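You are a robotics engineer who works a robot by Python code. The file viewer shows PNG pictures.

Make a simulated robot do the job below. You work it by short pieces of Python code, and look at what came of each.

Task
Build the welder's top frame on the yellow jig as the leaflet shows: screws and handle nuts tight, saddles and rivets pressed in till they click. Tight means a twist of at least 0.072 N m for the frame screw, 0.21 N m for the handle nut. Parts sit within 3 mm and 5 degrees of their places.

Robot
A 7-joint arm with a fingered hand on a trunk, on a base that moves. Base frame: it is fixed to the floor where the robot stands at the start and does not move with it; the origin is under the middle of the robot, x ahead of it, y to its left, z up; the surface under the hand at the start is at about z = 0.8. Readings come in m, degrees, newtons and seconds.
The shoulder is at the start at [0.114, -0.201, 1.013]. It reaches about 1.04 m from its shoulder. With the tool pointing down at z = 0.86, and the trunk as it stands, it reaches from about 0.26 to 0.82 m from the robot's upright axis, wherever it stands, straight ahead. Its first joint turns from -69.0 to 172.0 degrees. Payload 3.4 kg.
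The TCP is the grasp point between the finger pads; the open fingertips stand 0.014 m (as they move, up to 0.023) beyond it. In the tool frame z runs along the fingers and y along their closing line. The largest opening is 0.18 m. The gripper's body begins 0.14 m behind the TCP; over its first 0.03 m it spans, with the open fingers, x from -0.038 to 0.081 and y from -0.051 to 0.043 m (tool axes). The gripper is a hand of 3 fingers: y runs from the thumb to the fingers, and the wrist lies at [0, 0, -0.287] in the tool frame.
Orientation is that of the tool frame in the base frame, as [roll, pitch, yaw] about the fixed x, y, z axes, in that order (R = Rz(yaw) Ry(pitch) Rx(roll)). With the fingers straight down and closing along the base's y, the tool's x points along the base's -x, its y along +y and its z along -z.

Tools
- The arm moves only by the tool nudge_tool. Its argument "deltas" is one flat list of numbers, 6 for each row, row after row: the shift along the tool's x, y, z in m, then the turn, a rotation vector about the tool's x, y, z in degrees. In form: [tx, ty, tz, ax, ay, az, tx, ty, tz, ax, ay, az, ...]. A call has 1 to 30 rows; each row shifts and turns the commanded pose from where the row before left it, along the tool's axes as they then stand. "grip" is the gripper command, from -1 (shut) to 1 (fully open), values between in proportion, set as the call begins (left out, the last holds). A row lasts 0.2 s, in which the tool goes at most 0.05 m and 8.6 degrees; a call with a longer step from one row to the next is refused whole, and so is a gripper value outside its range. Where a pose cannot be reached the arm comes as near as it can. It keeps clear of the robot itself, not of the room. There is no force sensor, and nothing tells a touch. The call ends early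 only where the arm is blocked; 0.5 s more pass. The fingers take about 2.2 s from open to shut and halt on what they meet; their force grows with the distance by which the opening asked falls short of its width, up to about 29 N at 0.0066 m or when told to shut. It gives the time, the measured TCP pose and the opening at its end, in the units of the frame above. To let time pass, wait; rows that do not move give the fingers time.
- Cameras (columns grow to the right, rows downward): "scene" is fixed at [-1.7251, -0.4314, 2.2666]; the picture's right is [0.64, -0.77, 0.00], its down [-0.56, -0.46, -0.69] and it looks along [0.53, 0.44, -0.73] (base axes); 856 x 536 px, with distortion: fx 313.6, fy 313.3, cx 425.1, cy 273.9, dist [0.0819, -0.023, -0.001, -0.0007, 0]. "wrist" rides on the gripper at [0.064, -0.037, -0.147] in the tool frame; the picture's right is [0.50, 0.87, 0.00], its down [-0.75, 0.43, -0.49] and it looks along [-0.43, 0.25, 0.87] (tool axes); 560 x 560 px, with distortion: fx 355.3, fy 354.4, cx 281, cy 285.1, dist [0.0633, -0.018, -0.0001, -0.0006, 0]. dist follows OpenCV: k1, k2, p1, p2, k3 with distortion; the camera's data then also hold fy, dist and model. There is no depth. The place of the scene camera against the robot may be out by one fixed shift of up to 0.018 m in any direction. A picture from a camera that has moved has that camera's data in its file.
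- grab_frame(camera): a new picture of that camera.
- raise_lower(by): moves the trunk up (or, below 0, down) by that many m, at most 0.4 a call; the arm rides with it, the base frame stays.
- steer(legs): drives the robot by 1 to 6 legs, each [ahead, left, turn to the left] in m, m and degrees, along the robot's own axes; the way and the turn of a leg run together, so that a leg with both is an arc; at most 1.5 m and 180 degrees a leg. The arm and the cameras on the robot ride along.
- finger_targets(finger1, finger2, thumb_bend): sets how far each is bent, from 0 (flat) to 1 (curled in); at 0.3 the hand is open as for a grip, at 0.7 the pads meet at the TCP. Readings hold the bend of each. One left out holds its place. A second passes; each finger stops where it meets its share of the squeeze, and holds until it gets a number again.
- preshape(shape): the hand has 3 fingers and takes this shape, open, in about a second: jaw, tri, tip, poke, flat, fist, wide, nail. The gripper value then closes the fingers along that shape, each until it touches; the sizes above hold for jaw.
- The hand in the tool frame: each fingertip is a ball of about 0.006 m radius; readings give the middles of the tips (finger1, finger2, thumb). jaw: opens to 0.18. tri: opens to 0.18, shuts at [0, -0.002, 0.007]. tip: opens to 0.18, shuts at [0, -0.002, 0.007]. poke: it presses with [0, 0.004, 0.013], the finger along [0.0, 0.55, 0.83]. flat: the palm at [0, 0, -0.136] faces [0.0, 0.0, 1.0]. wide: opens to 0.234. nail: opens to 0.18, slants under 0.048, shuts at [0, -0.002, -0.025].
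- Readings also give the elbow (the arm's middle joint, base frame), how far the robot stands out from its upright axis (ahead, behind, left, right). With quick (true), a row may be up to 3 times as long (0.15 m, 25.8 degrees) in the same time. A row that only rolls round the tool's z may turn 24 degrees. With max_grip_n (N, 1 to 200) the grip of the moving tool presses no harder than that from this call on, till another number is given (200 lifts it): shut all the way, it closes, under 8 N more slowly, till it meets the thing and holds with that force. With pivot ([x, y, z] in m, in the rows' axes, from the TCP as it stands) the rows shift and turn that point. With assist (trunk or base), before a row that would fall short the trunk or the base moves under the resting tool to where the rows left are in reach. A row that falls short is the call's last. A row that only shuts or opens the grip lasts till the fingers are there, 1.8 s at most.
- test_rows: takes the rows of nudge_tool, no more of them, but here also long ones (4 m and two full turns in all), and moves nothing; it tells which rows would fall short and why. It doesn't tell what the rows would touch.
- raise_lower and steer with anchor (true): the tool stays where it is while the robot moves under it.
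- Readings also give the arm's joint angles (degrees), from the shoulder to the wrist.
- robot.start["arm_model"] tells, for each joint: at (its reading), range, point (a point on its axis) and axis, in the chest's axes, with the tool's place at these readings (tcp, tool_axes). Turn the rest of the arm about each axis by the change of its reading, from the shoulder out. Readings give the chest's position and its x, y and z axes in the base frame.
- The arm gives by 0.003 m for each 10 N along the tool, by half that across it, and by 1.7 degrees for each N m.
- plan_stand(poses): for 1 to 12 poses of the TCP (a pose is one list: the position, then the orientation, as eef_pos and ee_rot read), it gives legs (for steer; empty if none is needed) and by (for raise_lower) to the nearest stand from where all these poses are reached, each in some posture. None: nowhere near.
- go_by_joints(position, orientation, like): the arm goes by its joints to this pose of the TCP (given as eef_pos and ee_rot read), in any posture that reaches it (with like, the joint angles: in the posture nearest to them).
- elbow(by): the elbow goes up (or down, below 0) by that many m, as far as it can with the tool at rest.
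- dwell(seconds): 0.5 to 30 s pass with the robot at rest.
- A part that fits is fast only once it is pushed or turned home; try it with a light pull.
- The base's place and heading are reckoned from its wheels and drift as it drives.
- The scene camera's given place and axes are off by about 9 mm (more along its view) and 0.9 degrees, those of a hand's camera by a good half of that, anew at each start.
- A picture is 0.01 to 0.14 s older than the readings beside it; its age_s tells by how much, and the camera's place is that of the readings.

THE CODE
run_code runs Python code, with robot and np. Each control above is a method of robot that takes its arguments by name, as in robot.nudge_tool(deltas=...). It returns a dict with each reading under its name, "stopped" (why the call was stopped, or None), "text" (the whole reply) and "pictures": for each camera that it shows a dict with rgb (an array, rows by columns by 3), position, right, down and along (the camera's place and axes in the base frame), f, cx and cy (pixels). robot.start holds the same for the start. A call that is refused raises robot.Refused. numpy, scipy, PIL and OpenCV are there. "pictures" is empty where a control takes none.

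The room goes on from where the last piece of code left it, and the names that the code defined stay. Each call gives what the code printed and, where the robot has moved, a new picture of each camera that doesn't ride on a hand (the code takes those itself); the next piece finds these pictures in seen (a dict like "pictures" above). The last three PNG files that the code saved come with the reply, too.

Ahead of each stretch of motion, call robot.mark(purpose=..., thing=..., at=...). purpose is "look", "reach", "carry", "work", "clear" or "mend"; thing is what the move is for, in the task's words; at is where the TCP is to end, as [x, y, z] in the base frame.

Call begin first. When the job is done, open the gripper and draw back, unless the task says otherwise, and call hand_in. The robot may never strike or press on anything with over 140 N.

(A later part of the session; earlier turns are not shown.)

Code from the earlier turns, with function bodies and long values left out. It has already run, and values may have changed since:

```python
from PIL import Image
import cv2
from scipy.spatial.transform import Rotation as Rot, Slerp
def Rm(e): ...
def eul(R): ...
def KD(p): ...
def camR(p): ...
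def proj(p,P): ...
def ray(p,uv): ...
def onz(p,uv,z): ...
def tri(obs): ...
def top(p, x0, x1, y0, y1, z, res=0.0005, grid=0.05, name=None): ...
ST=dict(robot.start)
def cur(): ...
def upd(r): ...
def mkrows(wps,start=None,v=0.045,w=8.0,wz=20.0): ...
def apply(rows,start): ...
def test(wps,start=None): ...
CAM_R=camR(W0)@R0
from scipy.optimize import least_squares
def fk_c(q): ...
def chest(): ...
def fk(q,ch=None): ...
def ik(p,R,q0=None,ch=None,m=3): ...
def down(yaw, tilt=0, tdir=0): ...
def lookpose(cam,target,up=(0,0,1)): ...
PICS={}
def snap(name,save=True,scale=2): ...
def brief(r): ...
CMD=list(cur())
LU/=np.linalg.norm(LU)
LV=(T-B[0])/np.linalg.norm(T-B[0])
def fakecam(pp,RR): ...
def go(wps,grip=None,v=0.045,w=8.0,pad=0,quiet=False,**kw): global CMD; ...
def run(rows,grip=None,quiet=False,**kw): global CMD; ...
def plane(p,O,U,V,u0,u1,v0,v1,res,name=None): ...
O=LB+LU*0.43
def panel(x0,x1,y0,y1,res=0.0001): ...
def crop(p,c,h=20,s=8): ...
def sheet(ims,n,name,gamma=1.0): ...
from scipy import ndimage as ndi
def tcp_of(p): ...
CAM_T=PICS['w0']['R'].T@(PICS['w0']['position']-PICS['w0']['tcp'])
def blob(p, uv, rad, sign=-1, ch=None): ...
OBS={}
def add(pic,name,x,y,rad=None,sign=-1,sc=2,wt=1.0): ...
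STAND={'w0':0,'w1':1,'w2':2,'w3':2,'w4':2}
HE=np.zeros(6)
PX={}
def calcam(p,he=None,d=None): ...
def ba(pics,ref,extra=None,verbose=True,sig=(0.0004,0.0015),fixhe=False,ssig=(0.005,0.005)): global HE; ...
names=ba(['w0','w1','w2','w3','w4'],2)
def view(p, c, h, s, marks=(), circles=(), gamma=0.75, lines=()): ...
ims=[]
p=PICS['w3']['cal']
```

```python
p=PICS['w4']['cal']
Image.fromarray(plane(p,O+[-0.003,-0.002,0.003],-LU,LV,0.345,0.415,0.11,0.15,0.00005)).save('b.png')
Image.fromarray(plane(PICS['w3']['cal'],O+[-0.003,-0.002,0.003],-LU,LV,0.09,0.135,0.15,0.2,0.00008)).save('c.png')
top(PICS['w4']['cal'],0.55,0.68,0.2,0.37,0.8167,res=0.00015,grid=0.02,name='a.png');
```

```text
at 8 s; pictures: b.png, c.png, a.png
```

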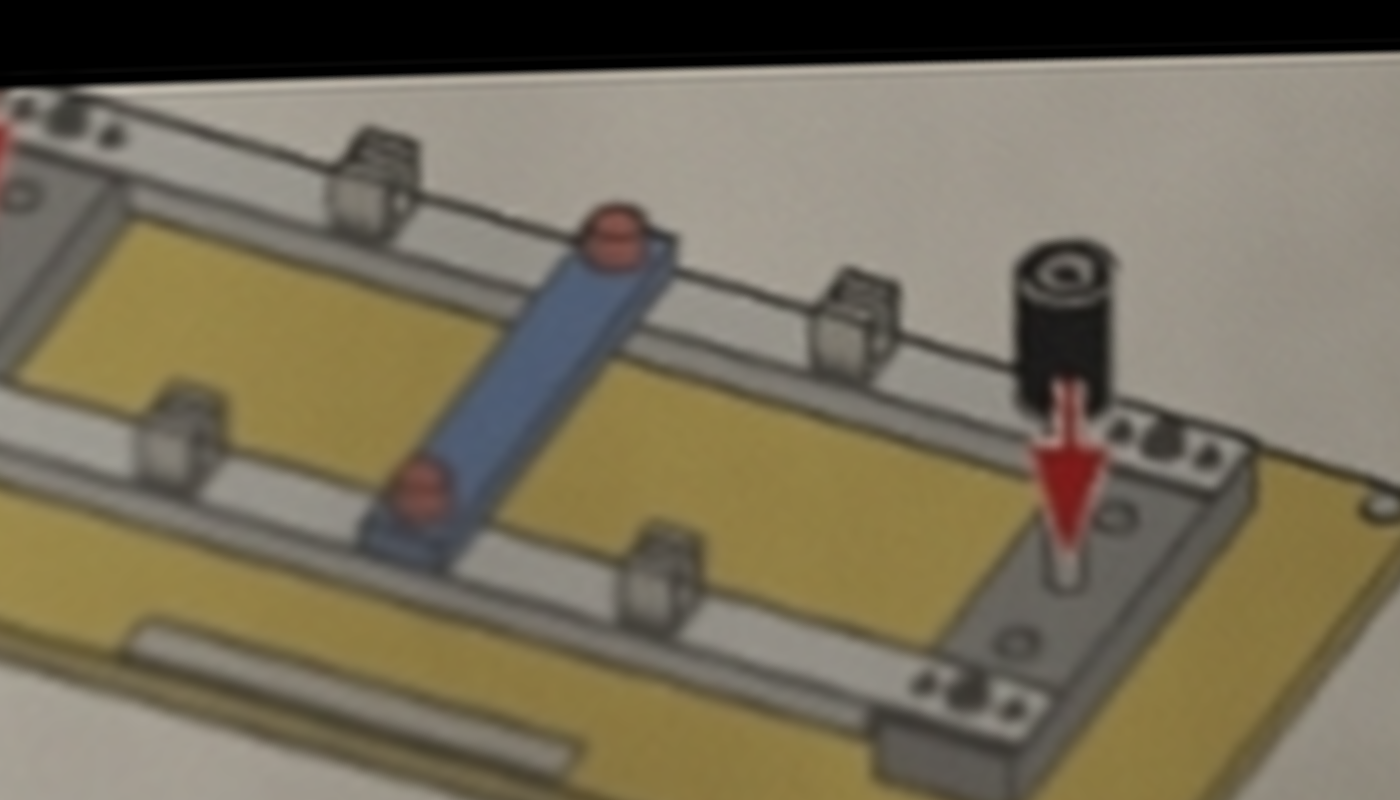

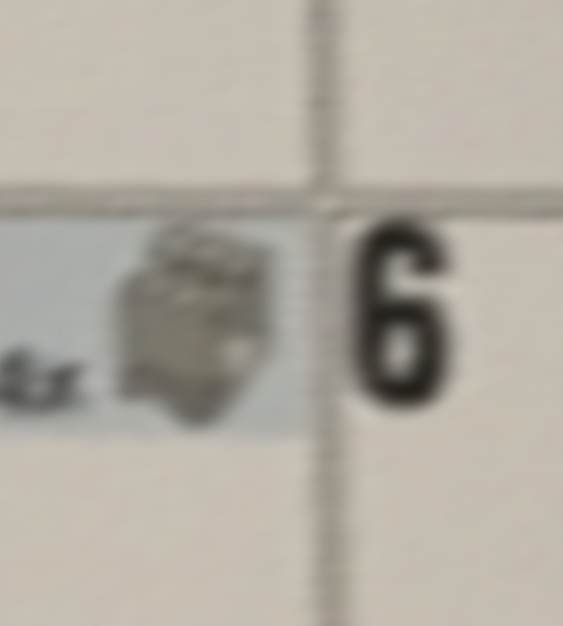

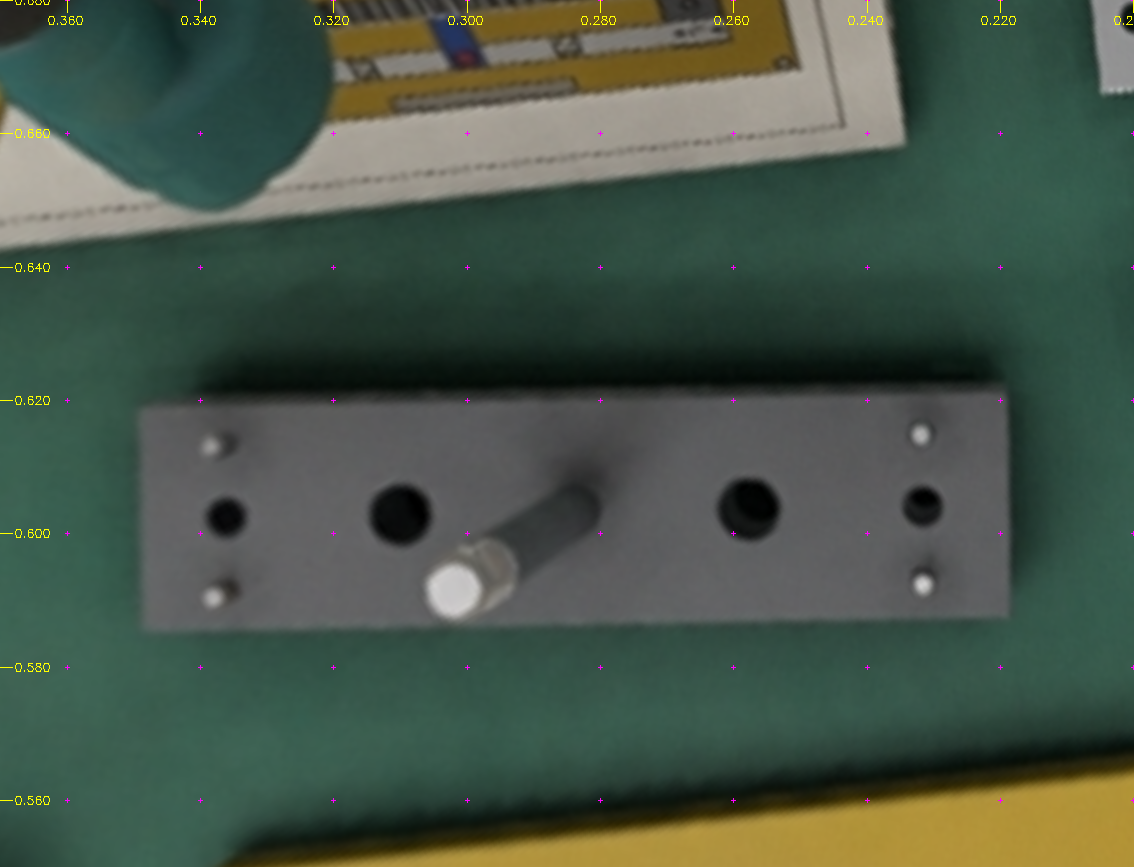

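```python
OFF=np.array([-0.002,0.0037,0.001]);OFFR=np.eye(3)
STAND_NOW=2
def snap(name,save=True,scale=2):
    r=robot.grab_frame(camera='wrist');p=dict(r['pictures']['wrist']);p['pose']=tcp_of(p);p['tips']=np.array(ST['fingertips']);p['cmd']=(CMD[0].copy(),CMD[1].copy())
    PICS[name]=p;STAND[name]=STAND_NOW
    if save: Image.fromarray(p['rgb']).resize((560*scale,560*scale),Image.LANCZOS).save(name+'.png')
    a,R=p['pose'];print(name,'pose',a,'yaw %.2f'%yawof(R),'tilt',np.round(np.degrees(R[:2,2]),2),'| meas-cmd',np.round((a-CMD[0])*1000,1),np.round(np.degrees(Rot.from_matrix(R@CMD[1].T).as_rotvec()),2))
    return calcam(p)
def yawof(R): 
    y=np.degrees(np.arctan2(R[1,1],R[0,1]))-90
    return (y+45)%360-45
def mv(wps,**kw):
    w2=[(np.array(w[0],float)-OFF,None if w[1] is None else OFFR.T@w[1])+tuple(w[2:]) for w in wps]
    return go(w2,**kw)
def gw(w): return w/0.09-1
def Rz(a): return Rot.from_euler('z',a,degrees=True).as_matrix()
def azi(v): return np.degrees(np.arctan2(v[1],v[0]))
p=snap('w4b',False)
cA=(PX['Ah1']+PX['Ah2']+PX['AH1']+PX['AH2'])/4;aA=azi(PX['Ah2']-PX['Ah1']);print(cA,aA)
RA=down(aA);gA=cA+RA[:,1]*0.0085;gA[2]=0.8165;print(gA)
mv([(gA+[0,0,0.04],RA)],grip=-0.27)
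p=snap('w5');print(ST['fingertips'])
```

```text
w4b pose [0.6004 0.294  0.9326] yaw 90.20 tilt [ 0.26 -0.27] | meas-cmd [-2.6  4.   2.6] [-0.27 -0.26  0.2 ]
[0.6032 0.2838 0.8168] 90.90506948339291
[0.5947 0.2837 0.8165]
t 8.7 pos [0.5955, 0.2829, 0.8582] rot [180.0, -0.2, -89.3] w 0.0662 q [123.8, 31.6, -90.0, 99.9, -76.1, 95.9, 68.1] stop None
   meas-cmd mm [-1.2  2.9  2.7] deg [-0.2  -0.   -0.21]
w5 pose [0.5941 0.2841 0.856 ] yaw 90.64 tilt [ 0.36 -0.3 ] | meas-cmd [-2.6  4.1  0.5] [-0.3  -0.36 -0.26]
[[0.0332, 0.0199, 0.0071], [-0.0328, 0.0195, 0.0075], [-0.0004, -0.039, 0.0067]]
at 9 s; pictures: scene, w5.png
```

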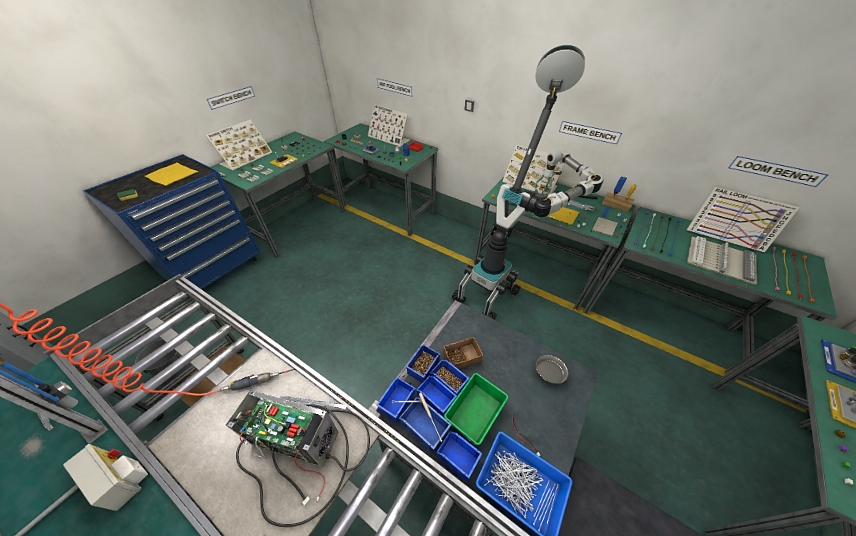

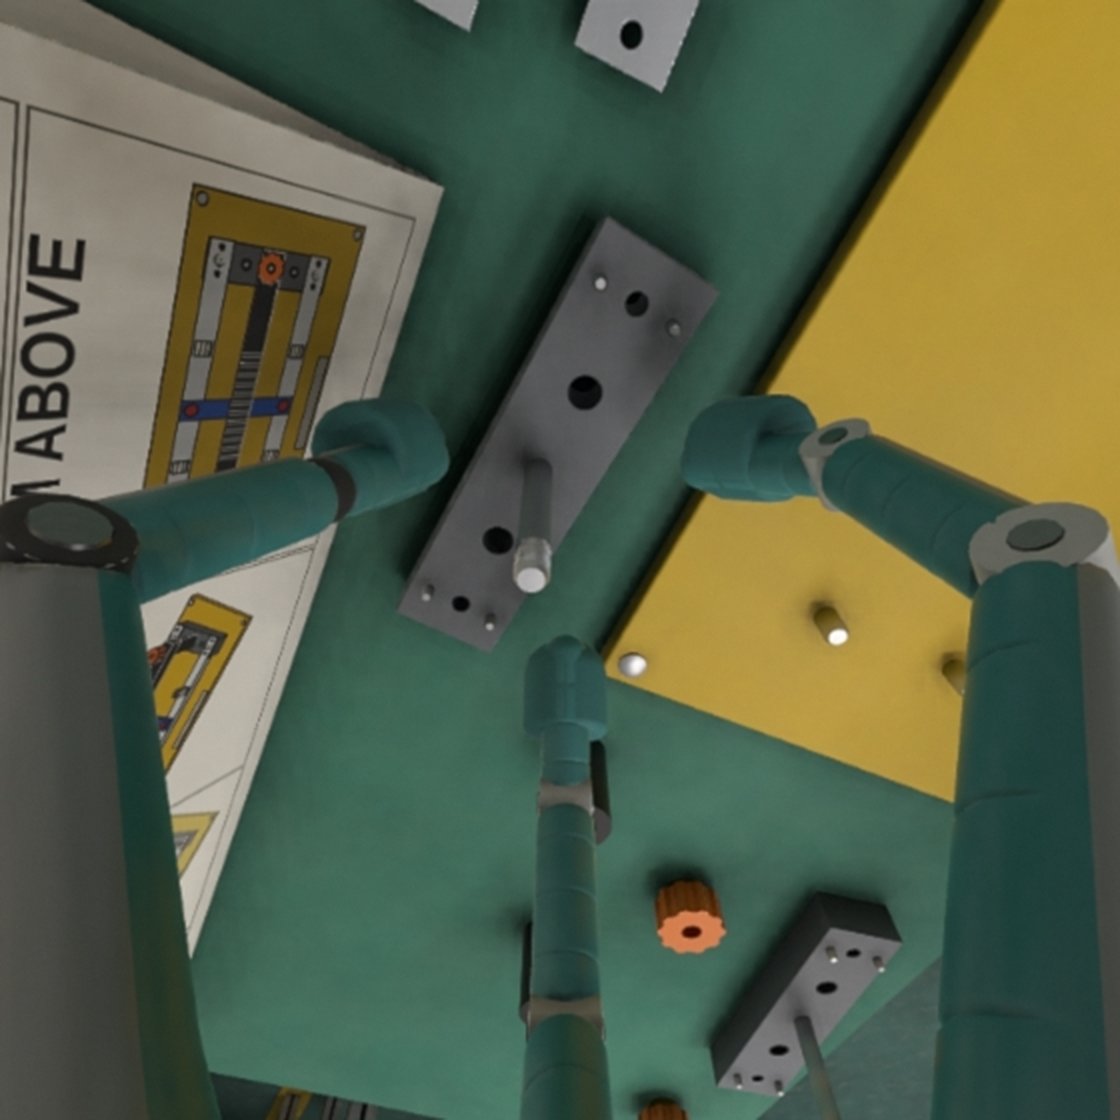

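```python
RAD={'Ah':0.00275,'AH':0.0045,'Bh':0.00275,'BH':0.0045,'r1':0.0022,'r2':0.0022,'nu':0.003,'sp':0.004,'hd':0.004}
def auto(pic,names,rad=None,sign=-1,tol=3.0,wt=1.0):
    p=calcam(PICS[pic])
    for n in names:
        P=PX[n];uv=proj(p,P)[0]
        if not (6<uv[0]<554 and 6<uv[1]<554): print('out',n);continue
        r_=(rad or RAD[n[:2]])*355/((P-p['position'])@p['along'])
        c,rr=blob(p,uv,r_,sign)
        ok=np.linalg.norm(c-uv)<tol and 0.55*r_<rr<1.5*r_
        print(n,np.round(c-uv,1),'r %.1f/%.1f'%(rr,r_),'' if ok else 'REJ',end='; ')
        if ok: OBS[(pic,n)]=(c,wt)
    print()
auto('w5',['Ah1','AH1','AH2','Ah2','r1a','nut1'])
auto('w5',['Astud','L1'],0.003,1)
for n,x,y,r_ in [('Bh1',853,953,2.5),('BH1',826,987,4),('BH2',779,1050,3.5),('Bh2',757,1078,2)]: add('w5',n,x,y,r_)
add('w5','C1',632,664,wt=0.4);add('w5','lf',444,186,wt=0.4)
names=ba(['w0','w1','w2','w3','w4','w5'],2)
for n in ['Ah1','Ah2','L1','L2','R1','Bh1','Bh2','BH1','BH2']: print(n,PX[n])
p=PICS['w5']['cal']
Image.fromarray(plane(p,O+[-0.003,-0.002,0.003],-LU,LV,0.33,0.42,0.01,0.07,0.00007)).save('b.png')
```

```text
Ah1 [ 1.1 -1. ] r 5.9/5.3 ; AH1 [ 0.9 -1.1] r 8.4/8.2 ; AH2 [ 1.1 -1.1] r 7.1/7.4 ; Ah2 [ 1.1 -1.1] r 4.0/4.3 ; r1a [ 1.4 -0.3] r 6.2/4.8 ; nut1 [ 0.2 -1.7] r 3.8/3.5 ; 
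Astud [ 1.4 -1.5] r 6.8/7.1 ; L1 [ 0.3 -1.5] r 4.0/4.7 ; 
HE mm [ 6.38 -3.96 -6.33] deg [-0.05 -0.1   0.07] sd [1.04 0.89 1.98] [0.1  0.15 0.27]
stands [0, 1] [[-2.42 -4.44 -0.02]
 [ 1.11  0.41  0.01]]
w0 rms 0.18 [-0.01 -0.02 -0.09 -0.03 -0.   -0.  ] []
w1 rms 0.25 [ 0.01  0.    0.55  0.01 -0.02  0.  ] []
w2 rms 0.42 [ 0.05 -0.18 -0.44  0.01  0.03 -0.02] []
w3 rms 0.35 [-0.03  0.24 -0.03  0.04 -0.   -0.03] []
w4 rms 0.39 [-0.18 -0.21 -0.19 -0.03 -0.02  0.02] [('J1', 1.0), ('Ac4', 1.1)]
w5 rms 0.26 [0.16 0.19 0.27 0.01 0.01 0.03] []
Ah1 [0.6042 0.231  0.8152]
Ah2 [0.6025 0.3358 0.8153]
L1 [0.493  0.2827 0.8195]
L2 [0.4412 0.2768 0.8197]
R1 [0.5236 0.009  0.817 ]
Bh1 [0.3723 0.4102 0.8141]
Bh2 [0.3466 0.5114 0.8147]
BH1 [0.3659 0.4356 0.8142]
BH2 [0.3534 0.4858 0.8149]
at 9 s; pictures: b.png
```

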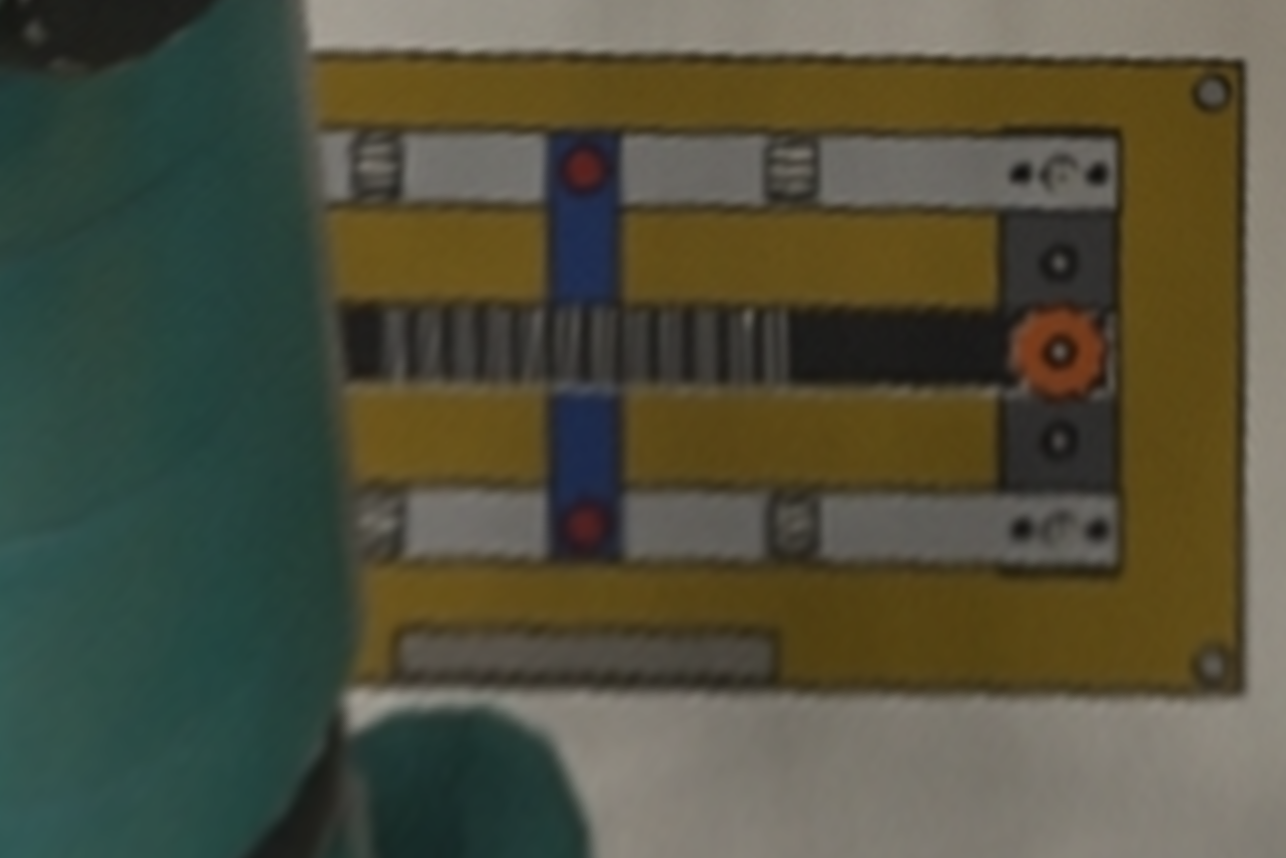

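```python
names=ba(['w0','w1','w2','w3','w4','w5'],2,sig=(0.0008,0.002))
for n in ['Ah1','Ah2','L1','L2','R1']: print(n,PX[n])
OFF=np.array([-0.0021,0.0037,0.0014])
mv([(gA,RA,0.02)])
robot.mark(purpose='reach',thing='end block',at=list(map(float,gA)))
r=run(np.zeros((1,6)),grip=-1,max_grip_n=25);print(ST['fingertips'],ST['bend'])
p=snap('w6')
```

```text
HE mm [ 6.27 -3.94 -4.83] deg [-0.02 -0.09  0.1 ] sd [1.33 1.27 2.95] [0.12 0.17 0.3 ]
stands [0, 1] [[-2.14 -3.34 -0.02]
 [ 1.32  0.81  0.  ]]
w0 rms 0.17 [-0.05 -0.08 -0.14 -0.03 -0.01 -0.  ] []
w1 rms 0.25 [ 0.03  0.02  0.65  0.01 -0.03  0.  ] []
w2 rms 0.41 [-0.05 -0.29 -0.96  0.02  0.04 -0.02] []
w3 rms 0.34 [ 0.08  0.42 -0.1   0.03  0.   -0.03] []
w4 rms 0.39 [-0.22 -0.23 -0.09 -0.03 -0.02  0.02] [('J1', 1.0), ('Ac4', 1.1)]
w5 rms 0.25 [0.2  0.17 0.55 0.02 0.02 0.04] []
Ah1 [0.6044 0.2311 0.8141]
Ah2 [0.6028 0.3356 0.8144]
L1 [0.4934 0.2827 0.8184]
L2 [0.4416 0.2769 0.8186]
R1 [0.5238 0.0094 0.8162]
t 9.7 pos [0.5956, 0.2825, 0.8155] rot [-179.9, -0.1, -89.4] w 0.0664 q [120.5, 32.1, -91.5, 101.6, -79.4, 93.0, 68.8] stop None
   meas-cmd mm [-1.2  2.5  0.4] deg [-0.1 -0.1 -0.3]
t 11.1 pos [0.5951, 0.2829, 0.8157] rot [-180.0, -0.2, -89.3] w 0.0462 q [120.5, 32.1, -91.5, 101.6, -79.4, 93.0, 68.8] stop None
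   meas-cmd mm [-1.7  2.9  0.6] deg [-0.2  -0.   -0.21]
[[0.0257, 0.0145, 0.0073], [-0.0227, 0.0151, 0.0071], [0.0005, -0.0303, 0.0084]] [0.59, 0.61, 0.59]
w6 pose [0.5955 0.2827 0.816 ] yaw 90.71 tilt [ 0.18 -0.39] | meas-cmd [-1.4  2.7  0.9] [-0.39 -0.18 -0.2 ]
at 11 s; pictures: scene, w6.png
```

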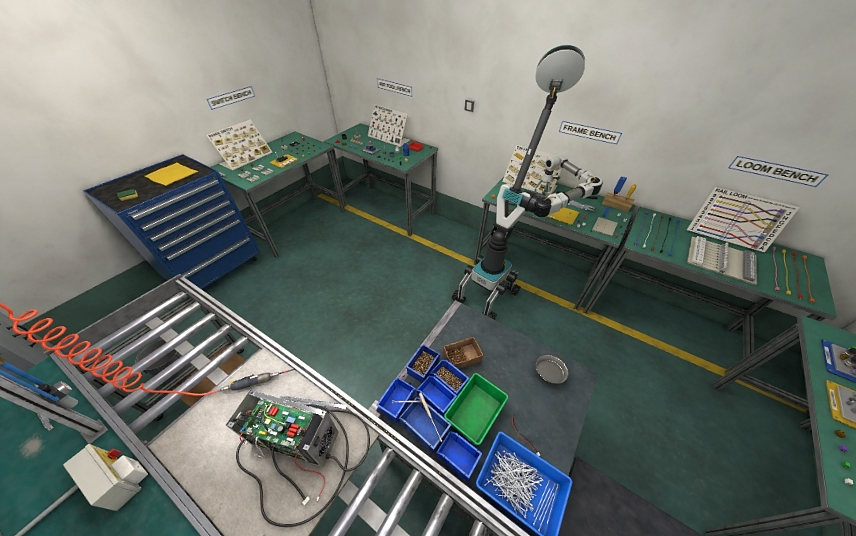

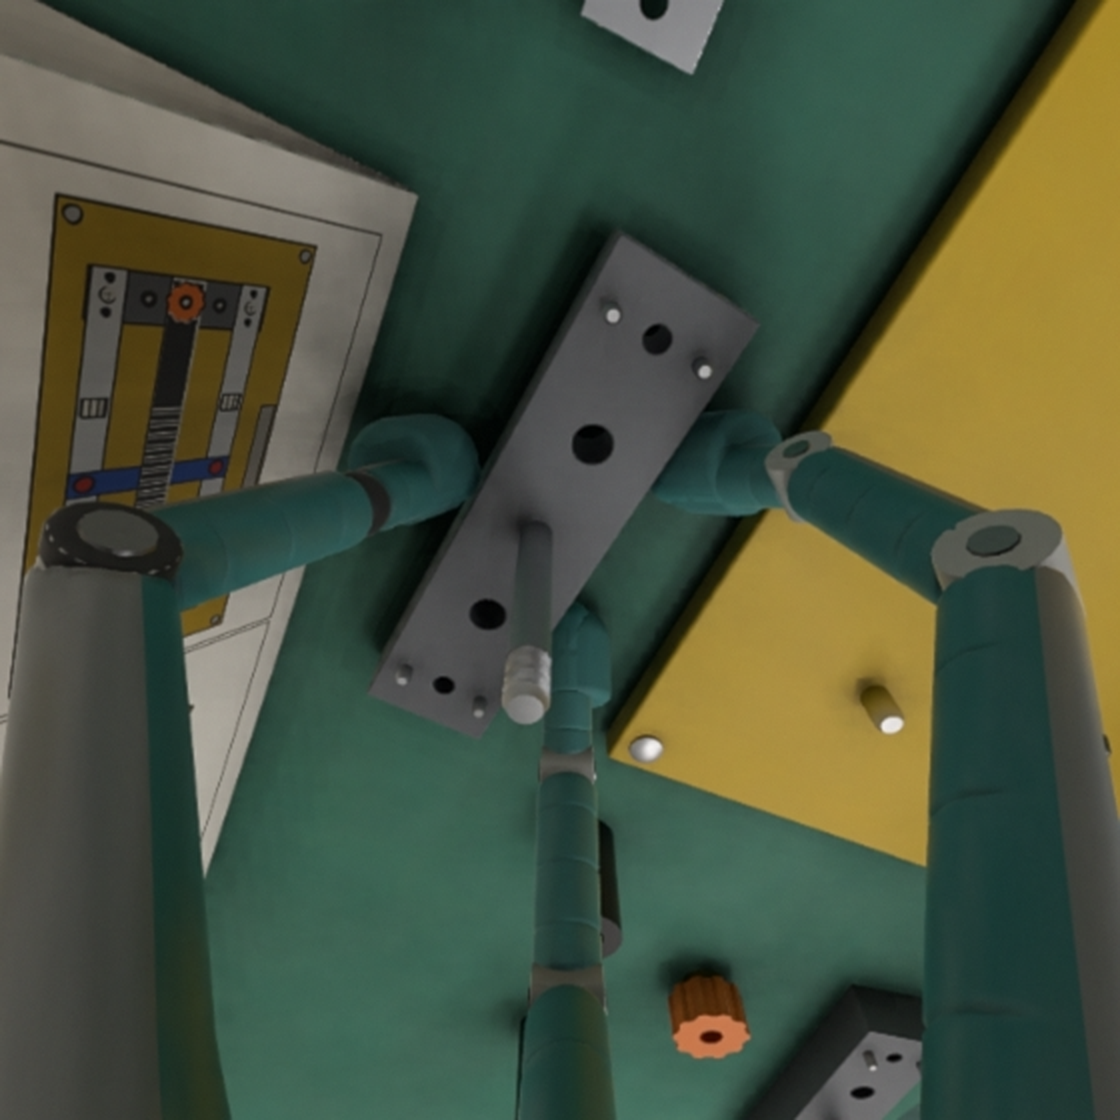

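```python
auto('w6',['Ah1','AH1','AH2','Ah2','nut1'],tol=4);auto('w6',['L1'],0.003,1);add('w6','C1',646,748,wt=0.4);add('w6','lf',418,194,wt=0.4)
AJ=azi(PX['L1']-PX['R1'])-90;print('jig yaw',AJ)
robot.mark(purpose='carry',thing='end block',at=[0.497,0.014,0.824])
mv([(gA+[-0.002,0,0.03],RA,0.02),(gA+[-0.02,-0.03,0.06],down(80)),([0.492,0.075,0.868],down(AJ))])
p=snap('w7');print(ST['fingertips'])
```

```text
Ah1 [ 1.3 -3.3] r 7.5/6.5 ; AH1 [ 1.  -2.8] r 10.2/9.9 ; AH2 [ 0.7 -2. ] r 8.2/8.7 ; Ah2 [ 0.5 -1.8] r 4.7/5.0 ; nut1 [ 0.9 -0.7] r 4.1/3.9 ; 
L1 [ 1.7 -1.5] r 4.6/5.4 ; 
jig yaw 6.336924614711791
t 14.5 pos [0.4935, 0.0745, 0.8671] rot [-179.8, 0.1, -173.7] w 0.0 q [130.8, 68.3, -92.3, 122.4, -73.2, 101.4, 139.0] stop None
   meas-cmd mm [-0.6  3.2  0.5] deg [-0.19 -0.12 -0.04]
w7 pose [0.4926 0.0761 0.8673] yaw 6.33 tilt [ 0.06 -0.34] | meas-cmd [-1.5  4.8  0.7] [-0.34 -0.06 -0.01]
[[0.0046, 0.0019, 0.0077], [-0.0039, 0.0018, 0.0079], [0.0003, -0.004, 0.0073]]
at 14 s; pictures: scene, w7.png
```

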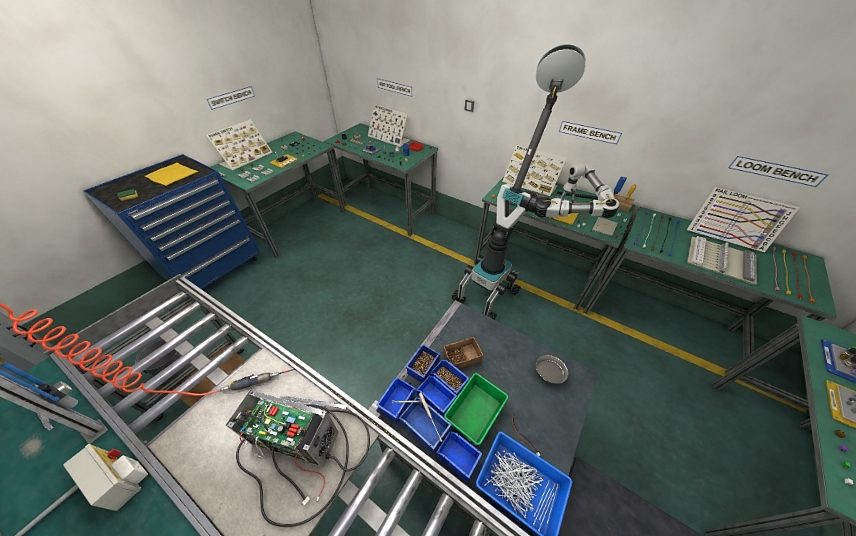

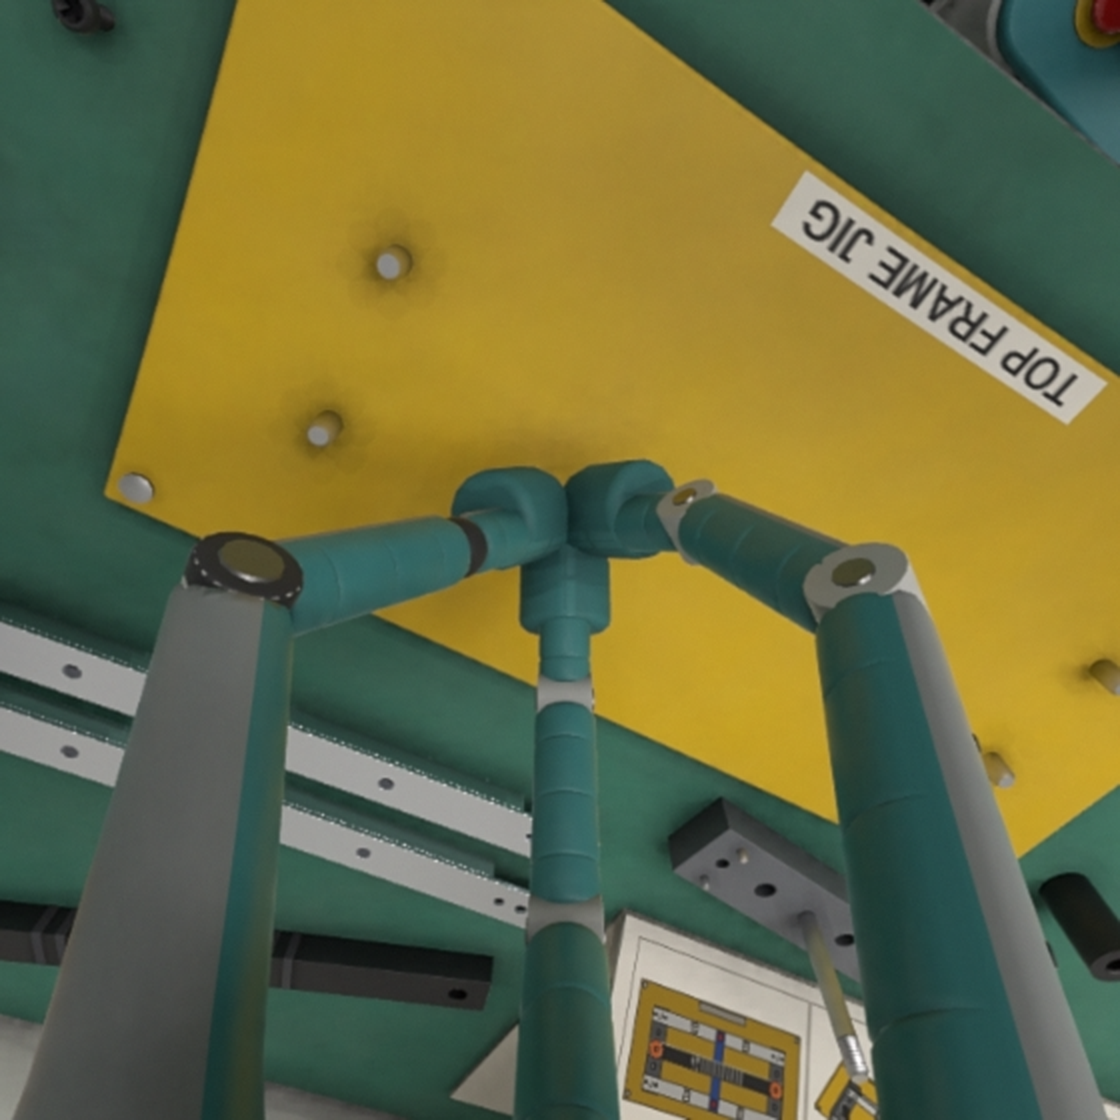

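```python
p=calcam(PICS['w7'])
h=onz(p,(np.array([(722,863),(765,890),(845,940)])+0.5)/2-0.5,0.8144);print(h,[PX[n] for n in ('Ah1','AH1','AH2')])
print(r['text'])
ims=[view(p,(283,265),70,4.5,gamma=0.7),view(calcam(PICS['w6']),(283,265),130,2.42,gamma=0.7)]
sheet(ims,2,'a.png')
top(p,0.5,0.7,0.15,0.4,0.8144,res=0.00025,grid=0.02,name='b.png');
s=seen['scene'];Image.fromarray(s['rgb']).crop((500,150,640,250)).resize((1260,900),Image.BICUBIC).save('c.png')
```

```text
[[0.596  0.2349 0.8144]
 [0.5976 0.2613 0.8144]
 [0.6007 0.3135 0.8144]] [array([0.6044, 0.2311, 0.8141]), array([0.604 , 0.2572, 0.814 ]), array([0.6032, 0.3095, 0.8142])]
time: 11.1
eef_pos: [0.5951, 0.2829, 0.8157]
ee_rot: [-180.0, -0.2, -89.3]
gripper_width: 0.0462
shape: jaw
bend: [0.59, 0.61, 0.59]
fingertips: [[0.0257, 0.0145, 0.0073], [-0.0227, 0.0151, 0.0071], [0.0005, -0.0303, 0.0084]]
joint angles: [120.5, 32.1, -91.5, 101.6, -79.4, 93.0, 68.8]
elbow: [0.4986, -0.0571, 1.0808]
joints allow a turn about the tool's z of: [120.0, -240.0]
trunk travel left (down, up): [-0.125, 0.417]
robot x, y, heading: [0.0465, 0.3254, 0.0]
stands out: [0.655, 0.262, 0.25, 0.449]
chest position: [0.1501, 0.3198, 1.0192]
chest axes: [[0.9469, -0.0014, -0.3214], [0.0025, 1.0, 0.0032], [0.3214, -0.0039, 0.9469]]
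at 14 s; pictures: a.png, b.png, c.png
```

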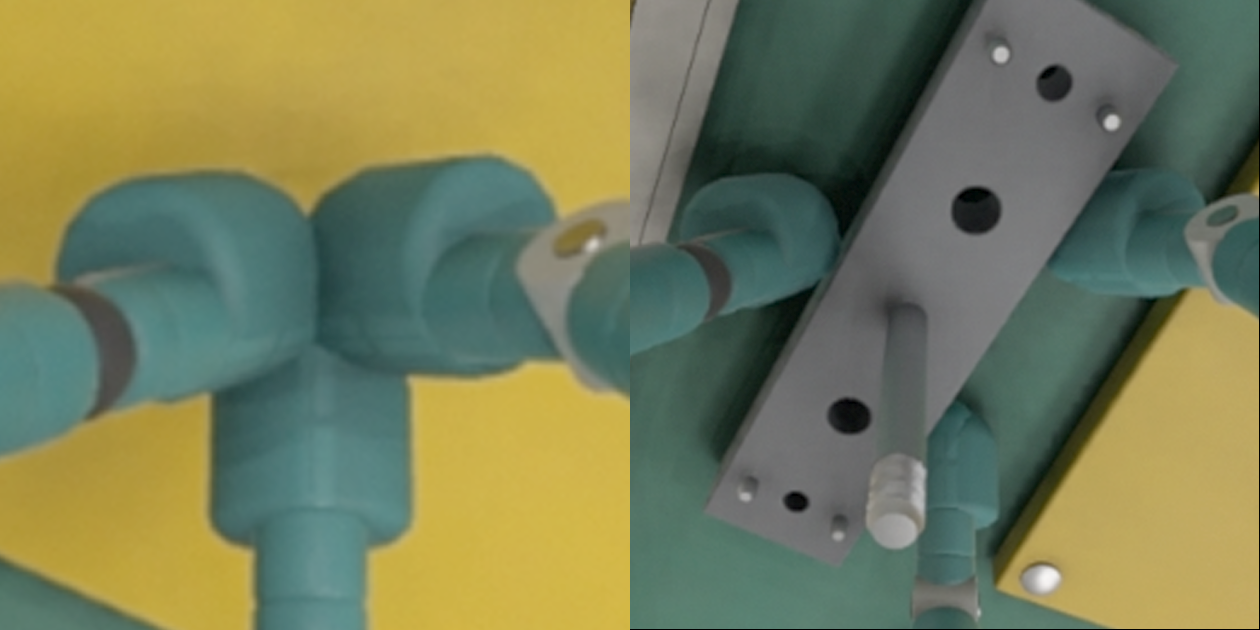

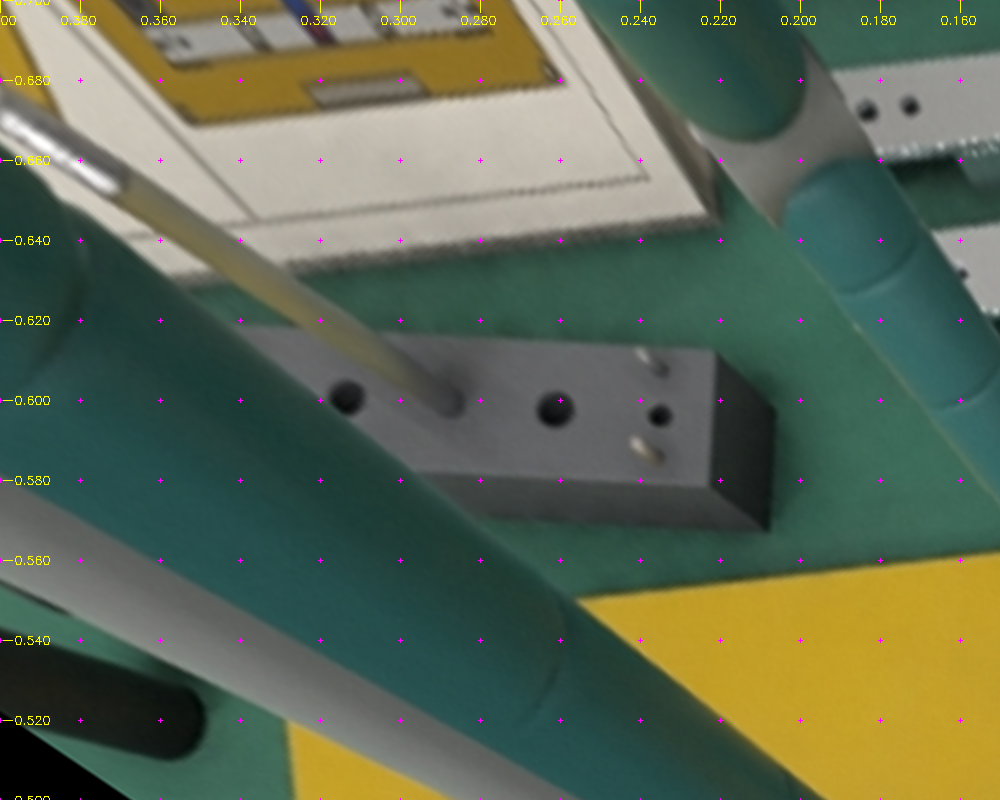

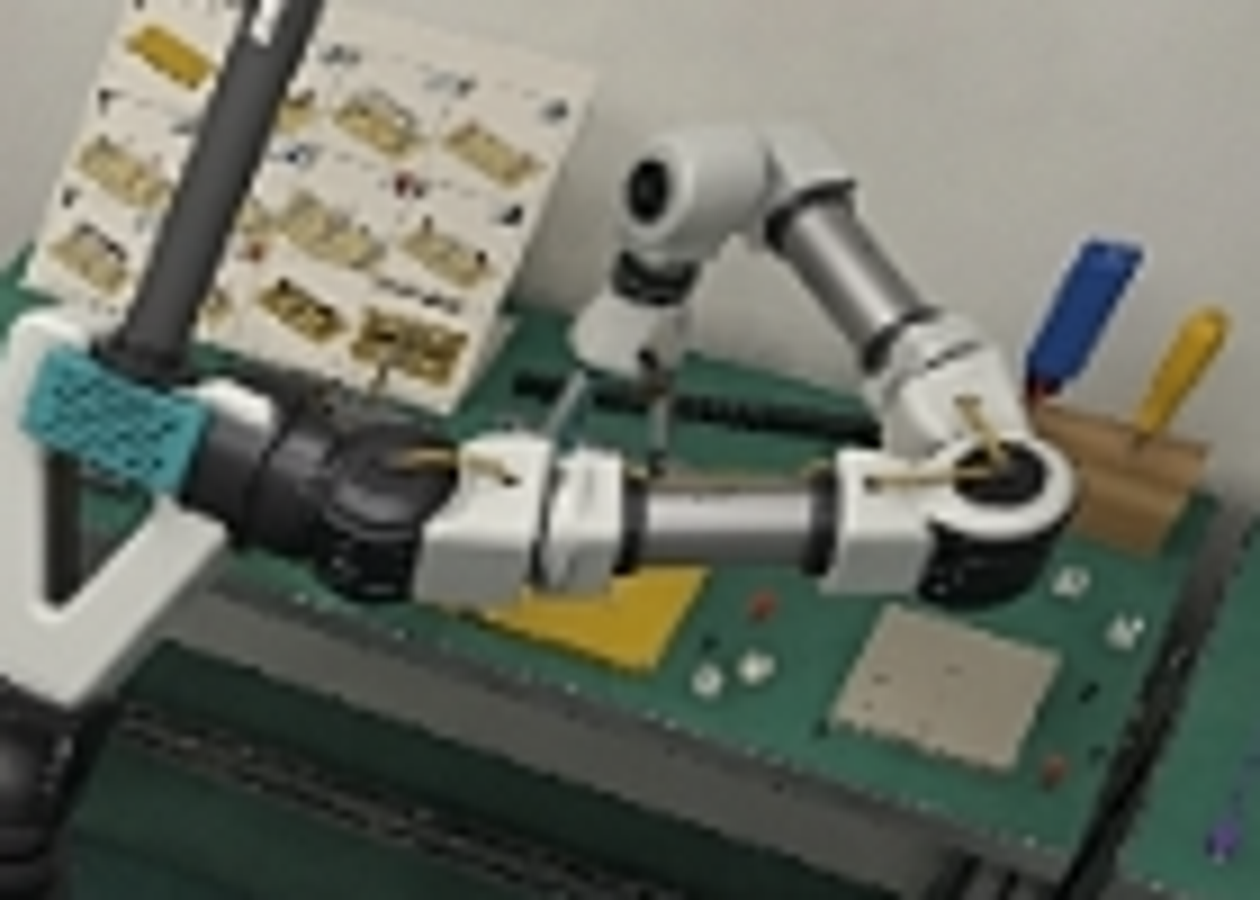

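```python
p7=calcam(PICS['w7'])
for n,x,y in [('R1',320,434),('R2',391,266),('C3',135,487)]: add('w7',n,x,y,wt=0.6)
for n,x,y,r_ in [('r1e',71,671,4),('r1d',386,783,3.5),('r2e',70,751,3.5),('r2d',363,852,3),('r2c',498,901,2),('r2b',520,908,2),('hd1',458,993,3.5)]: add('w7',n,x,y,r_)
add('w7','lf',627,910,wt=0.4);add('w7','J3',105,495,wt=0.4)
for k in [k for k in OBS if k[0]=='w6' and k[1][0]=='A']: del OBS[k]
names=ba(['w0','w1','w2','w3','w4','w5','w6','w7'],2,sig=(0.0008,0.002))
for n in ['Ah1','Ah2','L1','L2','R1','R2','J1','J3','r1d','r1e']: print(n,PX[n])
p=PICS['w7']['cal'];zt=PX['Ah1'][2]
h=onz(p,(np.array([(722,863),(765,890),(845,940)])+0.5)/2-0.5,zt);cA=(h[1]+h[2])/2;aA=azi(h[2]-h[0]);print(cA,aA)
RA=down(aA);OFF=np.array([-0.0018,0.0036,0.001])
robot.mark(purpose='mend',thing='end block',at=[float(cA[0]),float(cA[1]),0.845])
mv([([cA[0]-0.01,cA[1]-0.03,0.915],down(aA-8)),([cA[0],cA[1],0.903],RA)],grip=gw(0.036),max_grip_n=200)
p=snap('w8');print(ST['fingertips'])
```

```text
HE mm [ 5.47 -3.88 -4.88] deg [-0.02 -0.02  0.14] sd [1.08 0.98 2.48] [0.12 0.15 0.21]
stands [0, 1] [[-2.14 -2.28 -0.02]
 [ 1.1   1.22  0.  ]]
w0 rms 2.0 [-0.05 -0.06 -0.01 -0.03  0.03 -0.  ] [('r1e', 3.2), ('r2e', 8.1), ('lf', 1.4)]
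w1 rms 0.35 [ 0.03  0.03  0.74 -0.01 -0.05  0.  ] []
w2 rms 0.43 [-0.02 -0.29 -1.16  0.01  0.04 -0.02] []
w3 rms 0.33 [ 0.03  0.3  -0.14  0.02  0.02 -0.03] []
w4 rms 0.39 [-0.15 -0.57  0.04 -0.03 -0.01  0.02] [('J1', 1.0), ('Ac4', 1.1)]
w5 rms 0.2 [ 0.25 -0.23  0.8   0.01  0.02  0.03] []
w6 rms 0.22 [-0.16  0.99  0.03  0.01  0.    0.01] []
w7 rms 33.63 [ 0.07 -0.01 -0.39  0.02 -0.04 -0.01] [('r1e', 85.9), ('r2e', 78.7), ('lf', 1.3)]
Ah1 [0.6045 0.2312 0.8148]
Ah2 [0.6029 0.3356 0.8148]
L1 [0.4937 0.2829 0.8189]
L2 [0.4419 0.2771 0.8191]
R1 [0.524  0.0106 0.8185]
R2 [0.473 0.005 0.816]
J1 [0.5462 0.3419 0.8063]
J3 [ 0.588  -0.0352  0.8066]
r1d [0.6467 0.0984 0.8081]
r1e [0.6574 0.0365 0.8015]
[0.5993 0.2863 0.8148] 86.55601103678731
t 17.4 pos [0.5994, 0.2866, 0.9002] rot [179.9, -0.2, -93.8] w 0.0364 q [126.9, 30.2, -87.5, 96.1, -73.1, 100.0, 71.2] stop None
   meas-cmd mm [-1.7  3.9 -1.8] deg [-0.19  0.11 -0.36]
w8 pose [0.5982 0.2868 0.9005] yaw 86.22 tilt [-0.06 -0.2 ] | meas-cmd [-2.9  4.1 -1.5] [-0.2   0.06 -0.33]
[[0.0211, 0.0121, 0.0072], [-0.0207, 0.0125, 0.0072], [0.0002, -0.0243, 0.0071]]
at 17 s; pictures: scene, w8.png
```

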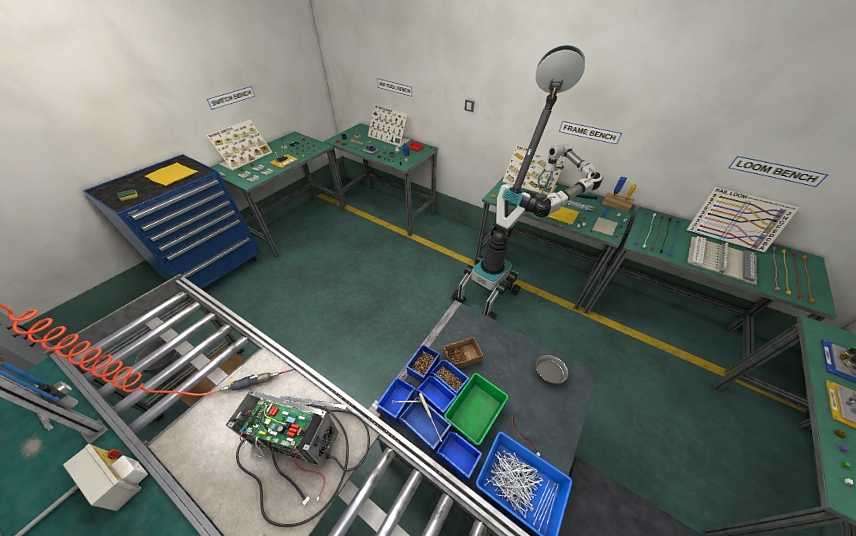

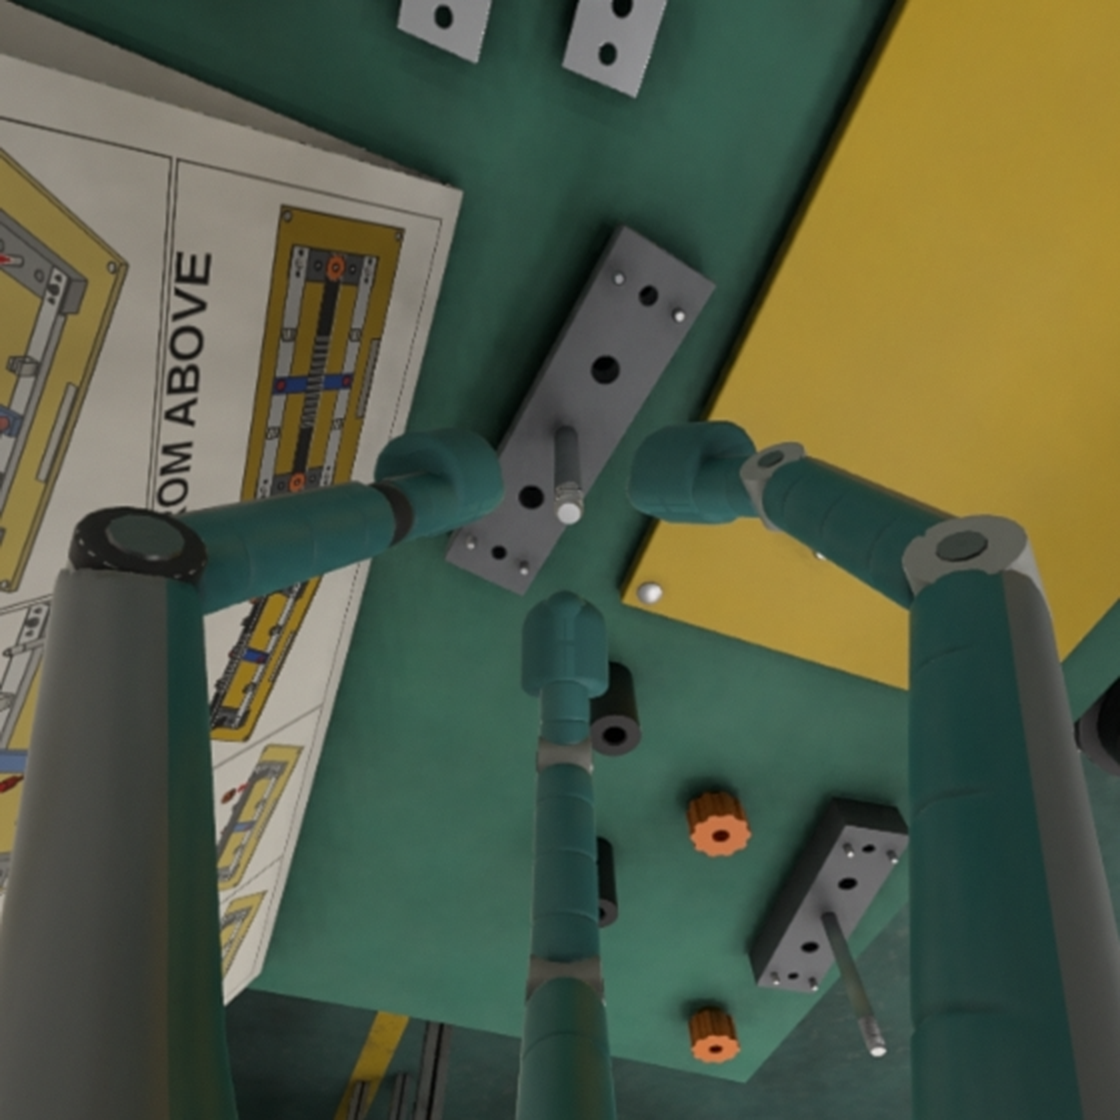

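```python
for a,b in (('r1e','r1f'),('r2e','r2f')): OBS[('w7',b)]=OBS.pop(('w7',a))
auto('w8',['r1a','r2a','nut1','nut2','sp1','Bh1','BH1','BH2','Bh2'],tol=4);add('w8','C1',650,593,wt=0.4);add('w8','lf',464,189,wt=0.4);add('w8','Bstud',878,1051,3,1)
ALL=['w0','w1','w2','w3','w4','w5','w6','w7','w8']
names=ba(ALL,2,sig=(0.0008,0.002))
for n in ['Ah1','Ah2','L1','L2','R1','R2','J1','J3','r1d','r1e','r1f']: print(n,PX[n])
def holes(pic,guess,z,rads,sign=-1):
    p=PICS[pic].get('cal') or calcam(PICS[pic]);o=[]
    for g,r_ in zip(guess,rads):
        uv=(np.array(g)+0.5)/2-0.5;P=onz(p,uv,z)[0];c,rr=blob(p,uv,r_*355/((P-p['position'])@p['along']),sign);o.append(onz(p,c,z)[0])
    return np.array(o)
h=holes('w8',[(648,295),(605,369),(531,496),(499,552)],PX['Ah1'][2],[.00275,.0045,.0045,.00275]);print(h,np.linalg.norm(h[3]-h[0]))
cA=h.mean(0);aA=azi(h[3]-h[0]);print(cA,aA)
mv([([cA[0],cA[1],0.845],RA,0.03)])
r=run(np.zeros((1,6)),grip=-1);print(ST['fingertips'],ST['bend'])
robot.mark(purpose='carry',thing='end block',at=[0.498,0.008,0.853])
mv([([cA[0],cA[1],0.855],RA,0.005)]);print(ST['fingertips'],ST['bend'])
p=snap('w9')
```

```text
r1a [1.7 2.2] r 5.0/3.9 ; out r2a
nut1 [0.8 0.4] r 3.5/3.1 ; Traceback (most recent call last):
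  File "code20", line 3, in <module>
    auto('w8',['r1a','r2a','nut1','nut2','sp1','Bh1','BH1','BH2','Bh2'],tol=4);add('w8','C1',650,593,wt=0.4);add('w8','lf',464,189,wt=0.4);add('w8','Bstud',878,1051,3,1)
    ~~~~^^^^^^^^^^^^^^^^^^^^^^^^^^^^^^^^^^^^^^^^^^^^^^^^^^^^^^^^^^^^^^^^^^^^^^
  File "code15", line 6, in auto
    P=PX[n];uv=proj(p,P)[0]
      ~~^^^
KeyError: 'nut2'
at 17 s; pictures: none, as the robot has not moved
```

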